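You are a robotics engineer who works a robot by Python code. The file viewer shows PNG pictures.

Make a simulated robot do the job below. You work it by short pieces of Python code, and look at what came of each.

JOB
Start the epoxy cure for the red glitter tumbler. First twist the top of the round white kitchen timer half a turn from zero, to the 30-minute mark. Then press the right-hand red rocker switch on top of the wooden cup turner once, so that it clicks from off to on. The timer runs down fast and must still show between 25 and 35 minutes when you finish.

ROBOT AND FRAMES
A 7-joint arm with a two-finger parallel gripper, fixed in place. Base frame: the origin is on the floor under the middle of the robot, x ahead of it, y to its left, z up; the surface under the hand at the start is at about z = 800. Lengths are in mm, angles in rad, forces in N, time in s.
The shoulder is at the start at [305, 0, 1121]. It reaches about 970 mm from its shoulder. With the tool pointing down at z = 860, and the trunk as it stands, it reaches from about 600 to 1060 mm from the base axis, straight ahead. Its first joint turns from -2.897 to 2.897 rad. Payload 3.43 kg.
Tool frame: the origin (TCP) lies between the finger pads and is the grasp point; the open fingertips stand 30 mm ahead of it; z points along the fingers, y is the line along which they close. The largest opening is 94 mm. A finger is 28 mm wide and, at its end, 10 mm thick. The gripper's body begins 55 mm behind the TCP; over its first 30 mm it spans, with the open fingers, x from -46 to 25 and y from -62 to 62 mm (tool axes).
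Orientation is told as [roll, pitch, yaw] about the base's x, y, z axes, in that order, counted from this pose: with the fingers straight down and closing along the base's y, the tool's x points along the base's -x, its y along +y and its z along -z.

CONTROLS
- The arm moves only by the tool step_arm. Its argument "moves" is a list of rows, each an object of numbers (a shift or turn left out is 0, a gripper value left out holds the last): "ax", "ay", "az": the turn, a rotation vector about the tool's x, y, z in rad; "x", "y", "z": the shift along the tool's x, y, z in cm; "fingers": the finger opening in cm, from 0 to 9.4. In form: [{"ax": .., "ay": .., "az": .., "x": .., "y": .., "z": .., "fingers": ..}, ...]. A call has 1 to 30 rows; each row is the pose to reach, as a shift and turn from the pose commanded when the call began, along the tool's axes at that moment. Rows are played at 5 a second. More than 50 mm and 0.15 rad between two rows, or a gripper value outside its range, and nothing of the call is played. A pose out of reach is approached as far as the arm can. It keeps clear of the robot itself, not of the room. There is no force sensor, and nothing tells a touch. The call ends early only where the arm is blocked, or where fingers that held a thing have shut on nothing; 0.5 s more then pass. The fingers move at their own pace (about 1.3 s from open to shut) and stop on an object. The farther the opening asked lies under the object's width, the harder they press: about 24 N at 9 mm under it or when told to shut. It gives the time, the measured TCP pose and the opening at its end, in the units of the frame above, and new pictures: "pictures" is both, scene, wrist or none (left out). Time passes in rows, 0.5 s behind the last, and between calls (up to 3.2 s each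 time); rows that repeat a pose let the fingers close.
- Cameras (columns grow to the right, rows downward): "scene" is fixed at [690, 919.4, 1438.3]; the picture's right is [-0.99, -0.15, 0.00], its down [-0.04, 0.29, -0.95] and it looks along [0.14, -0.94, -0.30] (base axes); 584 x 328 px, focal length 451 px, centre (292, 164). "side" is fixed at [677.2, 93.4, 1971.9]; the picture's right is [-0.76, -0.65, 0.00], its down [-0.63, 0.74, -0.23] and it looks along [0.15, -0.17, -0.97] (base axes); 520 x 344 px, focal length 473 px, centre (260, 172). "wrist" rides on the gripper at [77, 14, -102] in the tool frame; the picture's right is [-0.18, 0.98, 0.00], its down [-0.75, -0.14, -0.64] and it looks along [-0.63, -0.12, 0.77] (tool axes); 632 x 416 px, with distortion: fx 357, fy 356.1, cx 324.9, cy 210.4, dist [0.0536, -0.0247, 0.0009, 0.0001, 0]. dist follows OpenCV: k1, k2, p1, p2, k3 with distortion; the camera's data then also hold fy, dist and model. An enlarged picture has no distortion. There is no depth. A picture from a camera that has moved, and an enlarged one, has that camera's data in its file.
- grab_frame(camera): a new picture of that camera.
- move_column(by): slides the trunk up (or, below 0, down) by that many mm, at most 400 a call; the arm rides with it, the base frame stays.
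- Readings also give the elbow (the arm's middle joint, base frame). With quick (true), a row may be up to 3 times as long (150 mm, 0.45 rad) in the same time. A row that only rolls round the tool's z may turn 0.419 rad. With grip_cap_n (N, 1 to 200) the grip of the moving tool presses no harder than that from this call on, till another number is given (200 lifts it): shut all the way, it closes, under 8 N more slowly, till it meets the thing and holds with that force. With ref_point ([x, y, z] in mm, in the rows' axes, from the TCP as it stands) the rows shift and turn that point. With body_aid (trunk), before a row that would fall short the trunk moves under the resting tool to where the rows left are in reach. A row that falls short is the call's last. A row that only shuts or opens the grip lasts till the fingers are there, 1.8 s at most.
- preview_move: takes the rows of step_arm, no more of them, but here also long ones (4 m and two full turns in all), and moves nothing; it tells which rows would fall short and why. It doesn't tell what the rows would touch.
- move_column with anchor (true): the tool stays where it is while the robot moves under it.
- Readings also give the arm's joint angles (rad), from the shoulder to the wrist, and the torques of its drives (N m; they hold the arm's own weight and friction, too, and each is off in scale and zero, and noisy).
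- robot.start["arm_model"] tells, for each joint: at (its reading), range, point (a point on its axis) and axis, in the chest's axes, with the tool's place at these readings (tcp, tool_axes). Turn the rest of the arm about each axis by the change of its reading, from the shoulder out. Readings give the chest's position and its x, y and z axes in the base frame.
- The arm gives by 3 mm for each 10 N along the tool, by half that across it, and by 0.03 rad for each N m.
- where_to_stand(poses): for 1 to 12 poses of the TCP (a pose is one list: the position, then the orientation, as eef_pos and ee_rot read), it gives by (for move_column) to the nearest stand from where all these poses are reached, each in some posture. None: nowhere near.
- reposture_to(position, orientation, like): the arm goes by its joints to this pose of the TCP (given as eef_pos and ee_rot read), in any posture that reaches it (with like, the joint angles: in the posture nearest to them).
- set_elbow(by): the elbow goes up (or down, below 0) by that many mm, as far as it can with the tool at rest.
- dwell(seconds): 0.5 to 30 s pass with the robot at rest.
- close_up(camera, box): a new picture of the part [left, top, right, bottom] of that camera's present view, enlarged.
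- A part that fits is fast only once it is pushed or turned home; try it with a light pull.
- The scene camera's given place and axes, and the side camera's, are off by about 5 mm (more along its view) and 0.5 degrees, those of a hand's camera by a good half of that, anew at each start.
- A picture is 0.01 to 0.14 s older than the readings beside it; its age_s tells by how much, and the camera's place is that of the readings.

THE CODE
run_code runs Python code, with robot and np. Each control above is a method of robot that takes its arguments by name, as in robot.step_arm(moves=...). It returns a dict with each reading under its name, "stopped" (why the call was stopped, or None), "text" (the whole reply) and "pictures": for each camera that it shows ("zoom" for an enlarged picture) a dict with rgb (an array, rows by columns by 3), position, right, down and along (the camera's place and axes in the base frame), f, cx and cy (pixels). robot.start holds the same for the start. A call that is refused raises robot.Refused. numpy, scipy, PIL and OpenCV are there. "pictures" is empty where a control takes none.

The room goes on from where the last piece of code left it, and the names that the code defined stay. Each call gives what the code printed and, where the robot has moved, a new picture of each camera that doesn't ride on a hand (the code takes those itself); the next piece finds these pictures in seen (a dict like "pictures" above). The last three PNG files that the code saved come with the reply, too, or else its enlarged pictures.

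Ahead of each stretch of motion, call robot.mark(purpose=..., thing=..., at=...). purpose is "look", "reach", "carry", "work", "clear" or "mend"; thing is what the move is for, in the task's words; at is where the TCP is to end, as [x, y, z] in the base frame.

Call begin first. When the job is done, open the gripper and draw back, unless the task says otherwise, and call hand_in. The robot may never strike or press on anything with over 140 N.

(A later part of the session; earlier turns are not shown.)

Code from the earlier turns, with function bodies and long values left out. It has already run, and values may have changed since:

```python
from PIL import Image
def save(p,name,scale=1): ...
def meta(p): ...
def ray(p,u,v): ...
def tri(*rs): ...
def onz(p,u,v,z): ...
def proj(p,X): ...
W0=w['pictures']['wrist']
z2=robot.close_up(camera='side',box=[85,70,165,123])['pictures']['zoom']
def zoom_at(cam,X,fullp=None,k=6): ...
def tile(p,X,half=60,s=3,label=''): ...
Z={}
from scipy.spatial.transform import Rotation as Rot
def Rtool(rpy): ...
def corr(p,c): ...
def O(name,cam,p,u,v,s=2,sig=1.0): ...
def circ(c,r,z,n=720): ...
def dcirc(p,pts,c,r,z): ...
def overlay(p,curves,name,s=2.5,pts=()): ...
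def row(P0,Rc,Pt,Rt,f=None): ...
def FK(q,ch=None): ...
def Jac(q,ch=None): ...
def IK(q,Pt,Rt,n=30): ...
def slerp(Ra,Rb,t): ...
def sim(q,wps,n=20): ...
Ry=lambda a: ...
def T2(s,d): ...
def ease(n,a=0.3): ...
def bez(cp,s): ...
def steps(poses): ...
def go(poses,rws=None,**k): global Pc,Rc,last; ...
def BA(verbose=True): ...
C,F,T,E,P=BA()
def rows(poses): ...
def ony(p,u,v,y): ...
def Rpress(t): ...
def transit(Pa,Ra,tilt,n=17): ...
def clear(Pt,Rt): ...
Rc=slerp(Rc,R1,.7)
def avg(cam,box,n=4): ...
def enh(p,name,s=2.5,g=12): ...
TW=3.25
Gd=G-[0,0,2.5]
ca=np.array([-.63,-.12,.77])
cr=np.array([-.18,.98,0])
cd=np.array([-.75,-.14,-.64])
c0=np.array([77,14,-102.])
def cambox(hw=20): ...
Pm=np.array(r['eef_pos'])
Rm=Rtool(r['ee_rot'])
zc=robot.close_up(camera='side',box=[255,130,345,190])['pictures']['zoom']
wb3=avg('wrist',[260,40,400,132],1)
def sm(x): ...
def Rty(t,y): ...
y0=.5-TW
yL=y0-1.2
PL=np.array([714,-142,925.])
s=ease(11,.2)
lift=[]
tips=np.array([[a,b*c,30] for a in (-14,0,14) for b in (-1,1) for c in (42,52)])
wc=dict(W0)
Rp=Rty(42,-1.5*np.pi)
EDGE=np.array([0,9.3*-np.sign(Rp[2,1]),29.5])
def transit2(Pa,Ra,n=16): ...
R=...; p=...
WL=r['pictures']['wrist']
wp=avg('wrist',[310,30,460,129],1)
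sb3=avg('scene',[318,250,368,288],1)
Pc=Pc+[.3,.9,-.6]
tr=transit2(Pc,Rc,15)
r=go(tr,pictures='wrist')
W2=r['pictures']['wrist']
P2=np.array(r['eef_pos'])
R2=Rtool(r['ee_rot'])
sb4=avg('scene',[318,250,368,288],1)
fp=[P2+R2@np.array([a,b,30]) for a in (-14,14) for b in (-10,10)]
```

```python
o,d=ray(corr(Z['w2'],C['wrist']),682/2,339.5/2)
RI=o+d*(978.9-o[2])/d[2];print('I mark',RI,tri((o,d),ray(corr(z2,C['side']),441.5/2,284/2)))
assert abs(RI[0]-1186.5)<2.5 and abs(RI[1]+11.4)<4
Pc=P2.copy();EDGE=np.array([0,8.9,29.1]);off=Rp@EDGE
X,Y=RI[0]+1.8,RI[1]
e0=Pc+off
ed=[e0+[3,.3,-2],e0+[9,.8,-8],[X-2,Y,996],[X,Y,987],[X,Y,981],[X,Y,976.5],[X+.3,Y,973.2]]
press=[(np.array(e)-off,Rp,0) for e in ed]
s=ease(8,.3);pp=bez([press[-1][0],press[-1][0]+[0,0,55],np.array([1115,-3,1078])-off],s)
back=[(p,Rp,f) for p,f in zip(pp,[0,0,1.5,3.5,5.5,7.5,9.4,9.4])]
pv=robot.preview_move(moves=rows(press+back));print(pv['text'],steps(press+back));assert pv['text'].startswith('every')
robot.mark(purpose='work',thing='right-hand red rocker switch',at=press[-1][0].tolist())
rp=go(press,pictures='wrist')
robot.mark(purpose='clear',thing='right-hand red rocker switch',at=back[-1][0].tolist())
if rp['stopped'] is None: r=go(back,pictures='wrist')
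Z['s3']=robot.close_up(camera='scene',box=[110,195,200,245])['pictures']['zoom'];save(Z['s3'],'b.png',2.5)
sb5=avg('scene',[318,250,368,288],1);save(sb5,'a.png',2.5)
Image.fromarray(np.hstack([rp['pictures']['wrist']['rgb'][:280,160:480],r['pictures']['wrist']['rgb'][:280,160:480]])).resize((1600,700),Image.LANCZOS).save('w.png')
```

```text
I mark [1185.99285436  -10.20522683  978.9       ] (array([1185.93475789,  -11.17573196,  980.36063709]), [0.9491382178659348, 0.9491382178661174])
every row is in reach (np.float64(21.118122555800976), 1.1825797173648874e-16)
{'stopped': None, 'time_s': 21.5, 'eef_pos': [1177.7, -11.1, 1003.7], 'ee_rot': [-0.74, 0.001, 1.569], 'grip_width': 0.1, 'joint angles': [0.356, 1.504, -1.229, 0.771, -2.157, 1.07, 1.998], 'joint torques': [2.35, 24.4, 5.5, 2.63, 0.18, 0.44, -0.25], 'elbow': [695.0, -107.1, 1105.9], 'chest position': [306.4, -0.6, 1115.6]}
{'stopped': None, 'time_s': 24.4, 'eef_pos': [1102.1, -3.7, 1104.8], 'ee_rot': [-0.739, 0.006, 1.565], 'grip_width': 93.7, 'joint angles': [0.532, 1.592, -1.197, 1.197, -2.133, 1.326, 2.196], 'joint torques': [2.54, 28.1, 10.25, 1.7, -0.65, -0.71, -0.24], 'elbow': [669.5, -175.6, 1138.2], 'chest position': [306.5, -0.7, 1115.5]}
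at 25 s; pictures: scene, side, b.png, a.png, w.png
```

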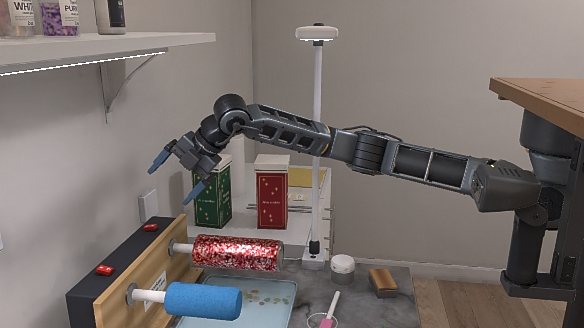

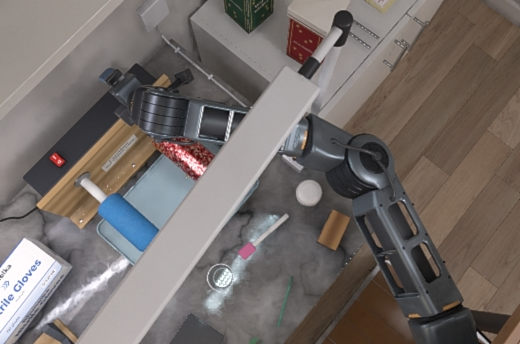

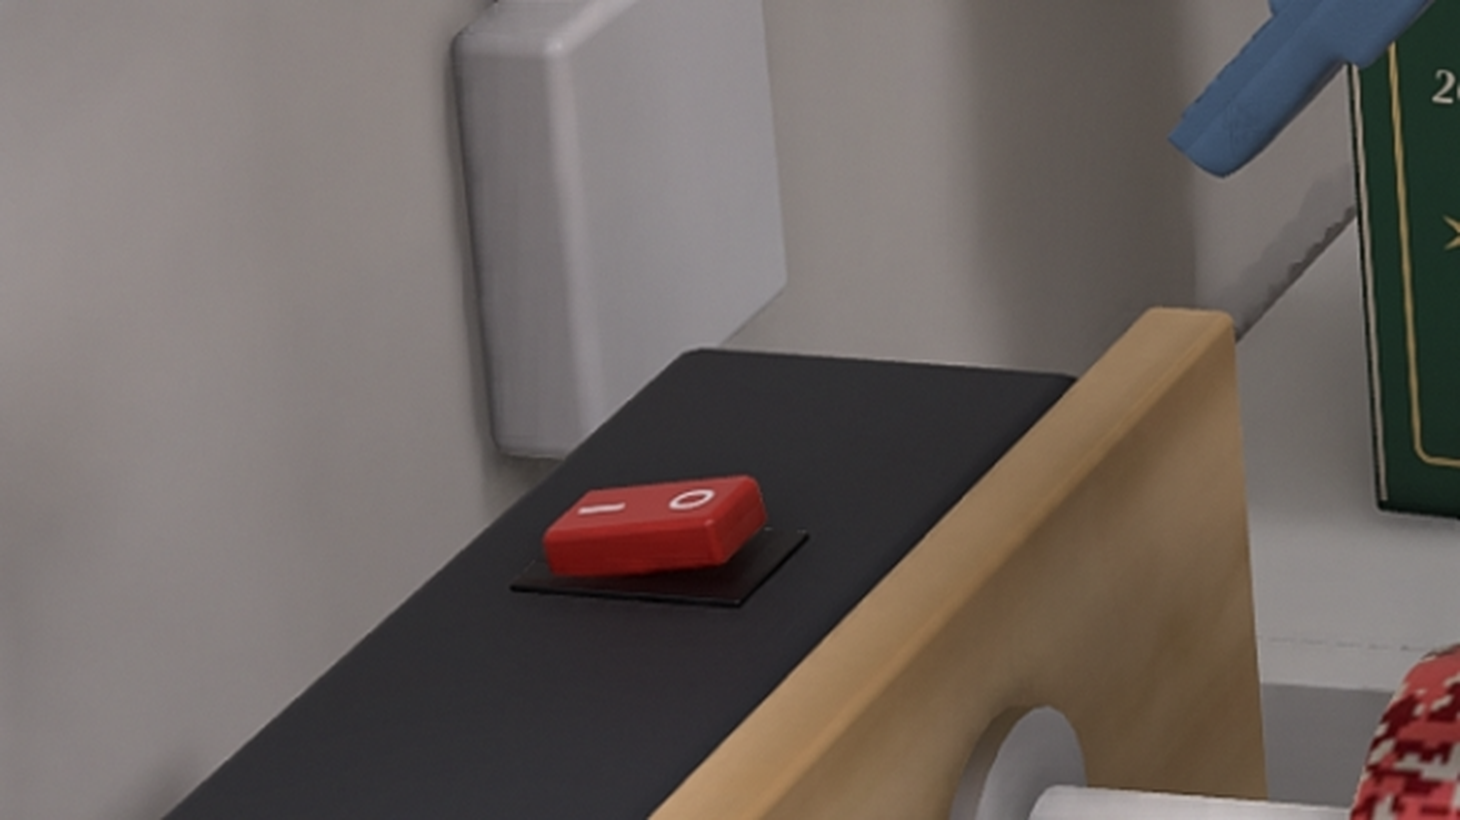

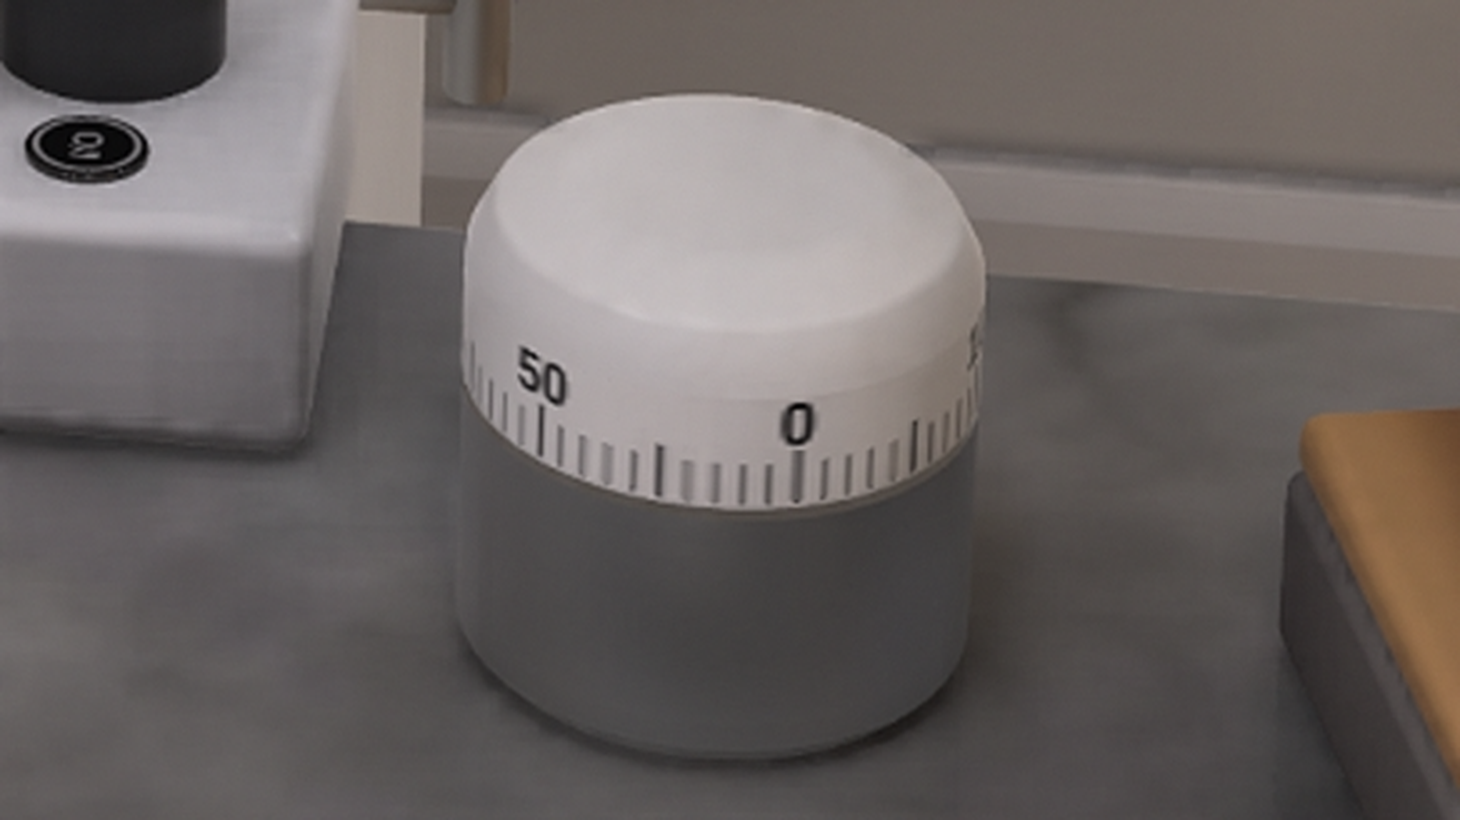

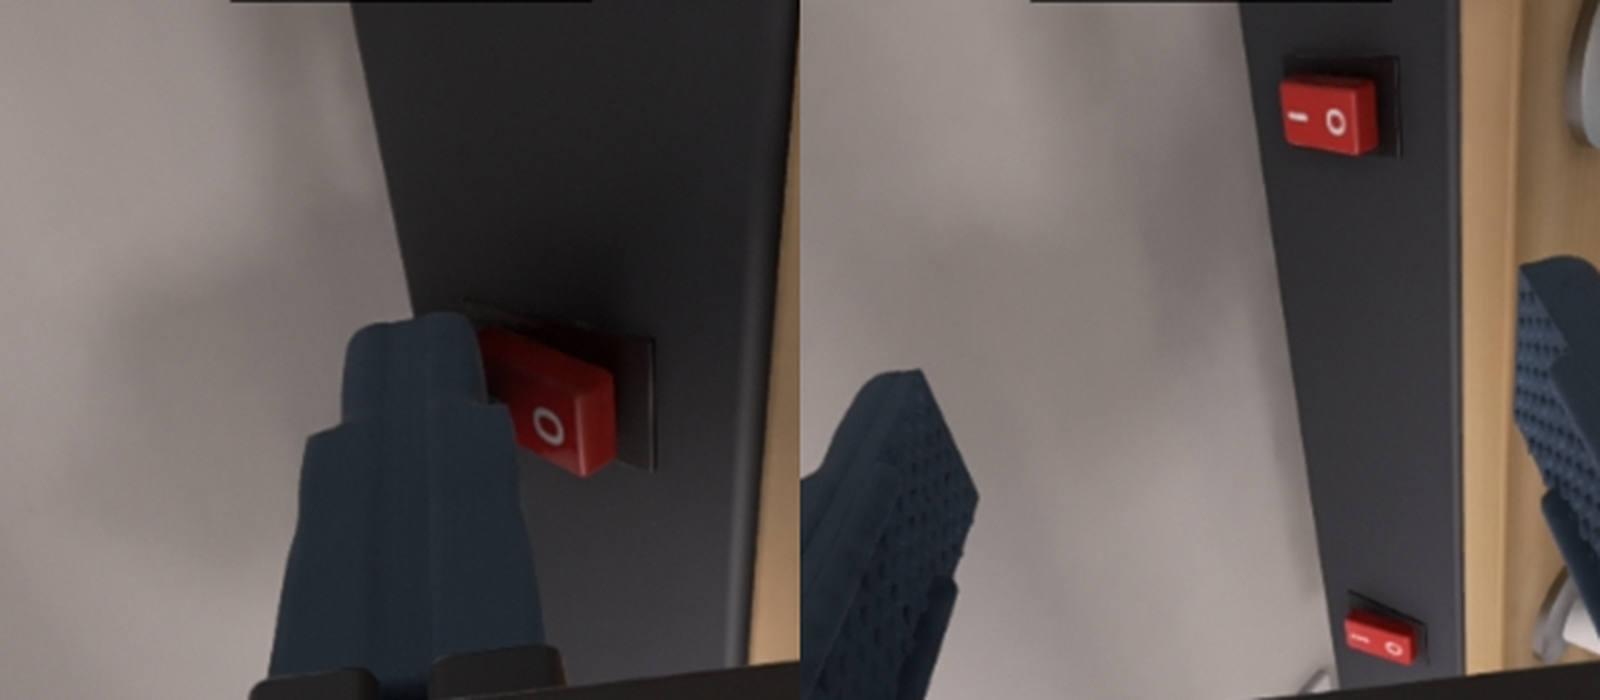

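Request:
hand_in()

```text
Handed in.
```

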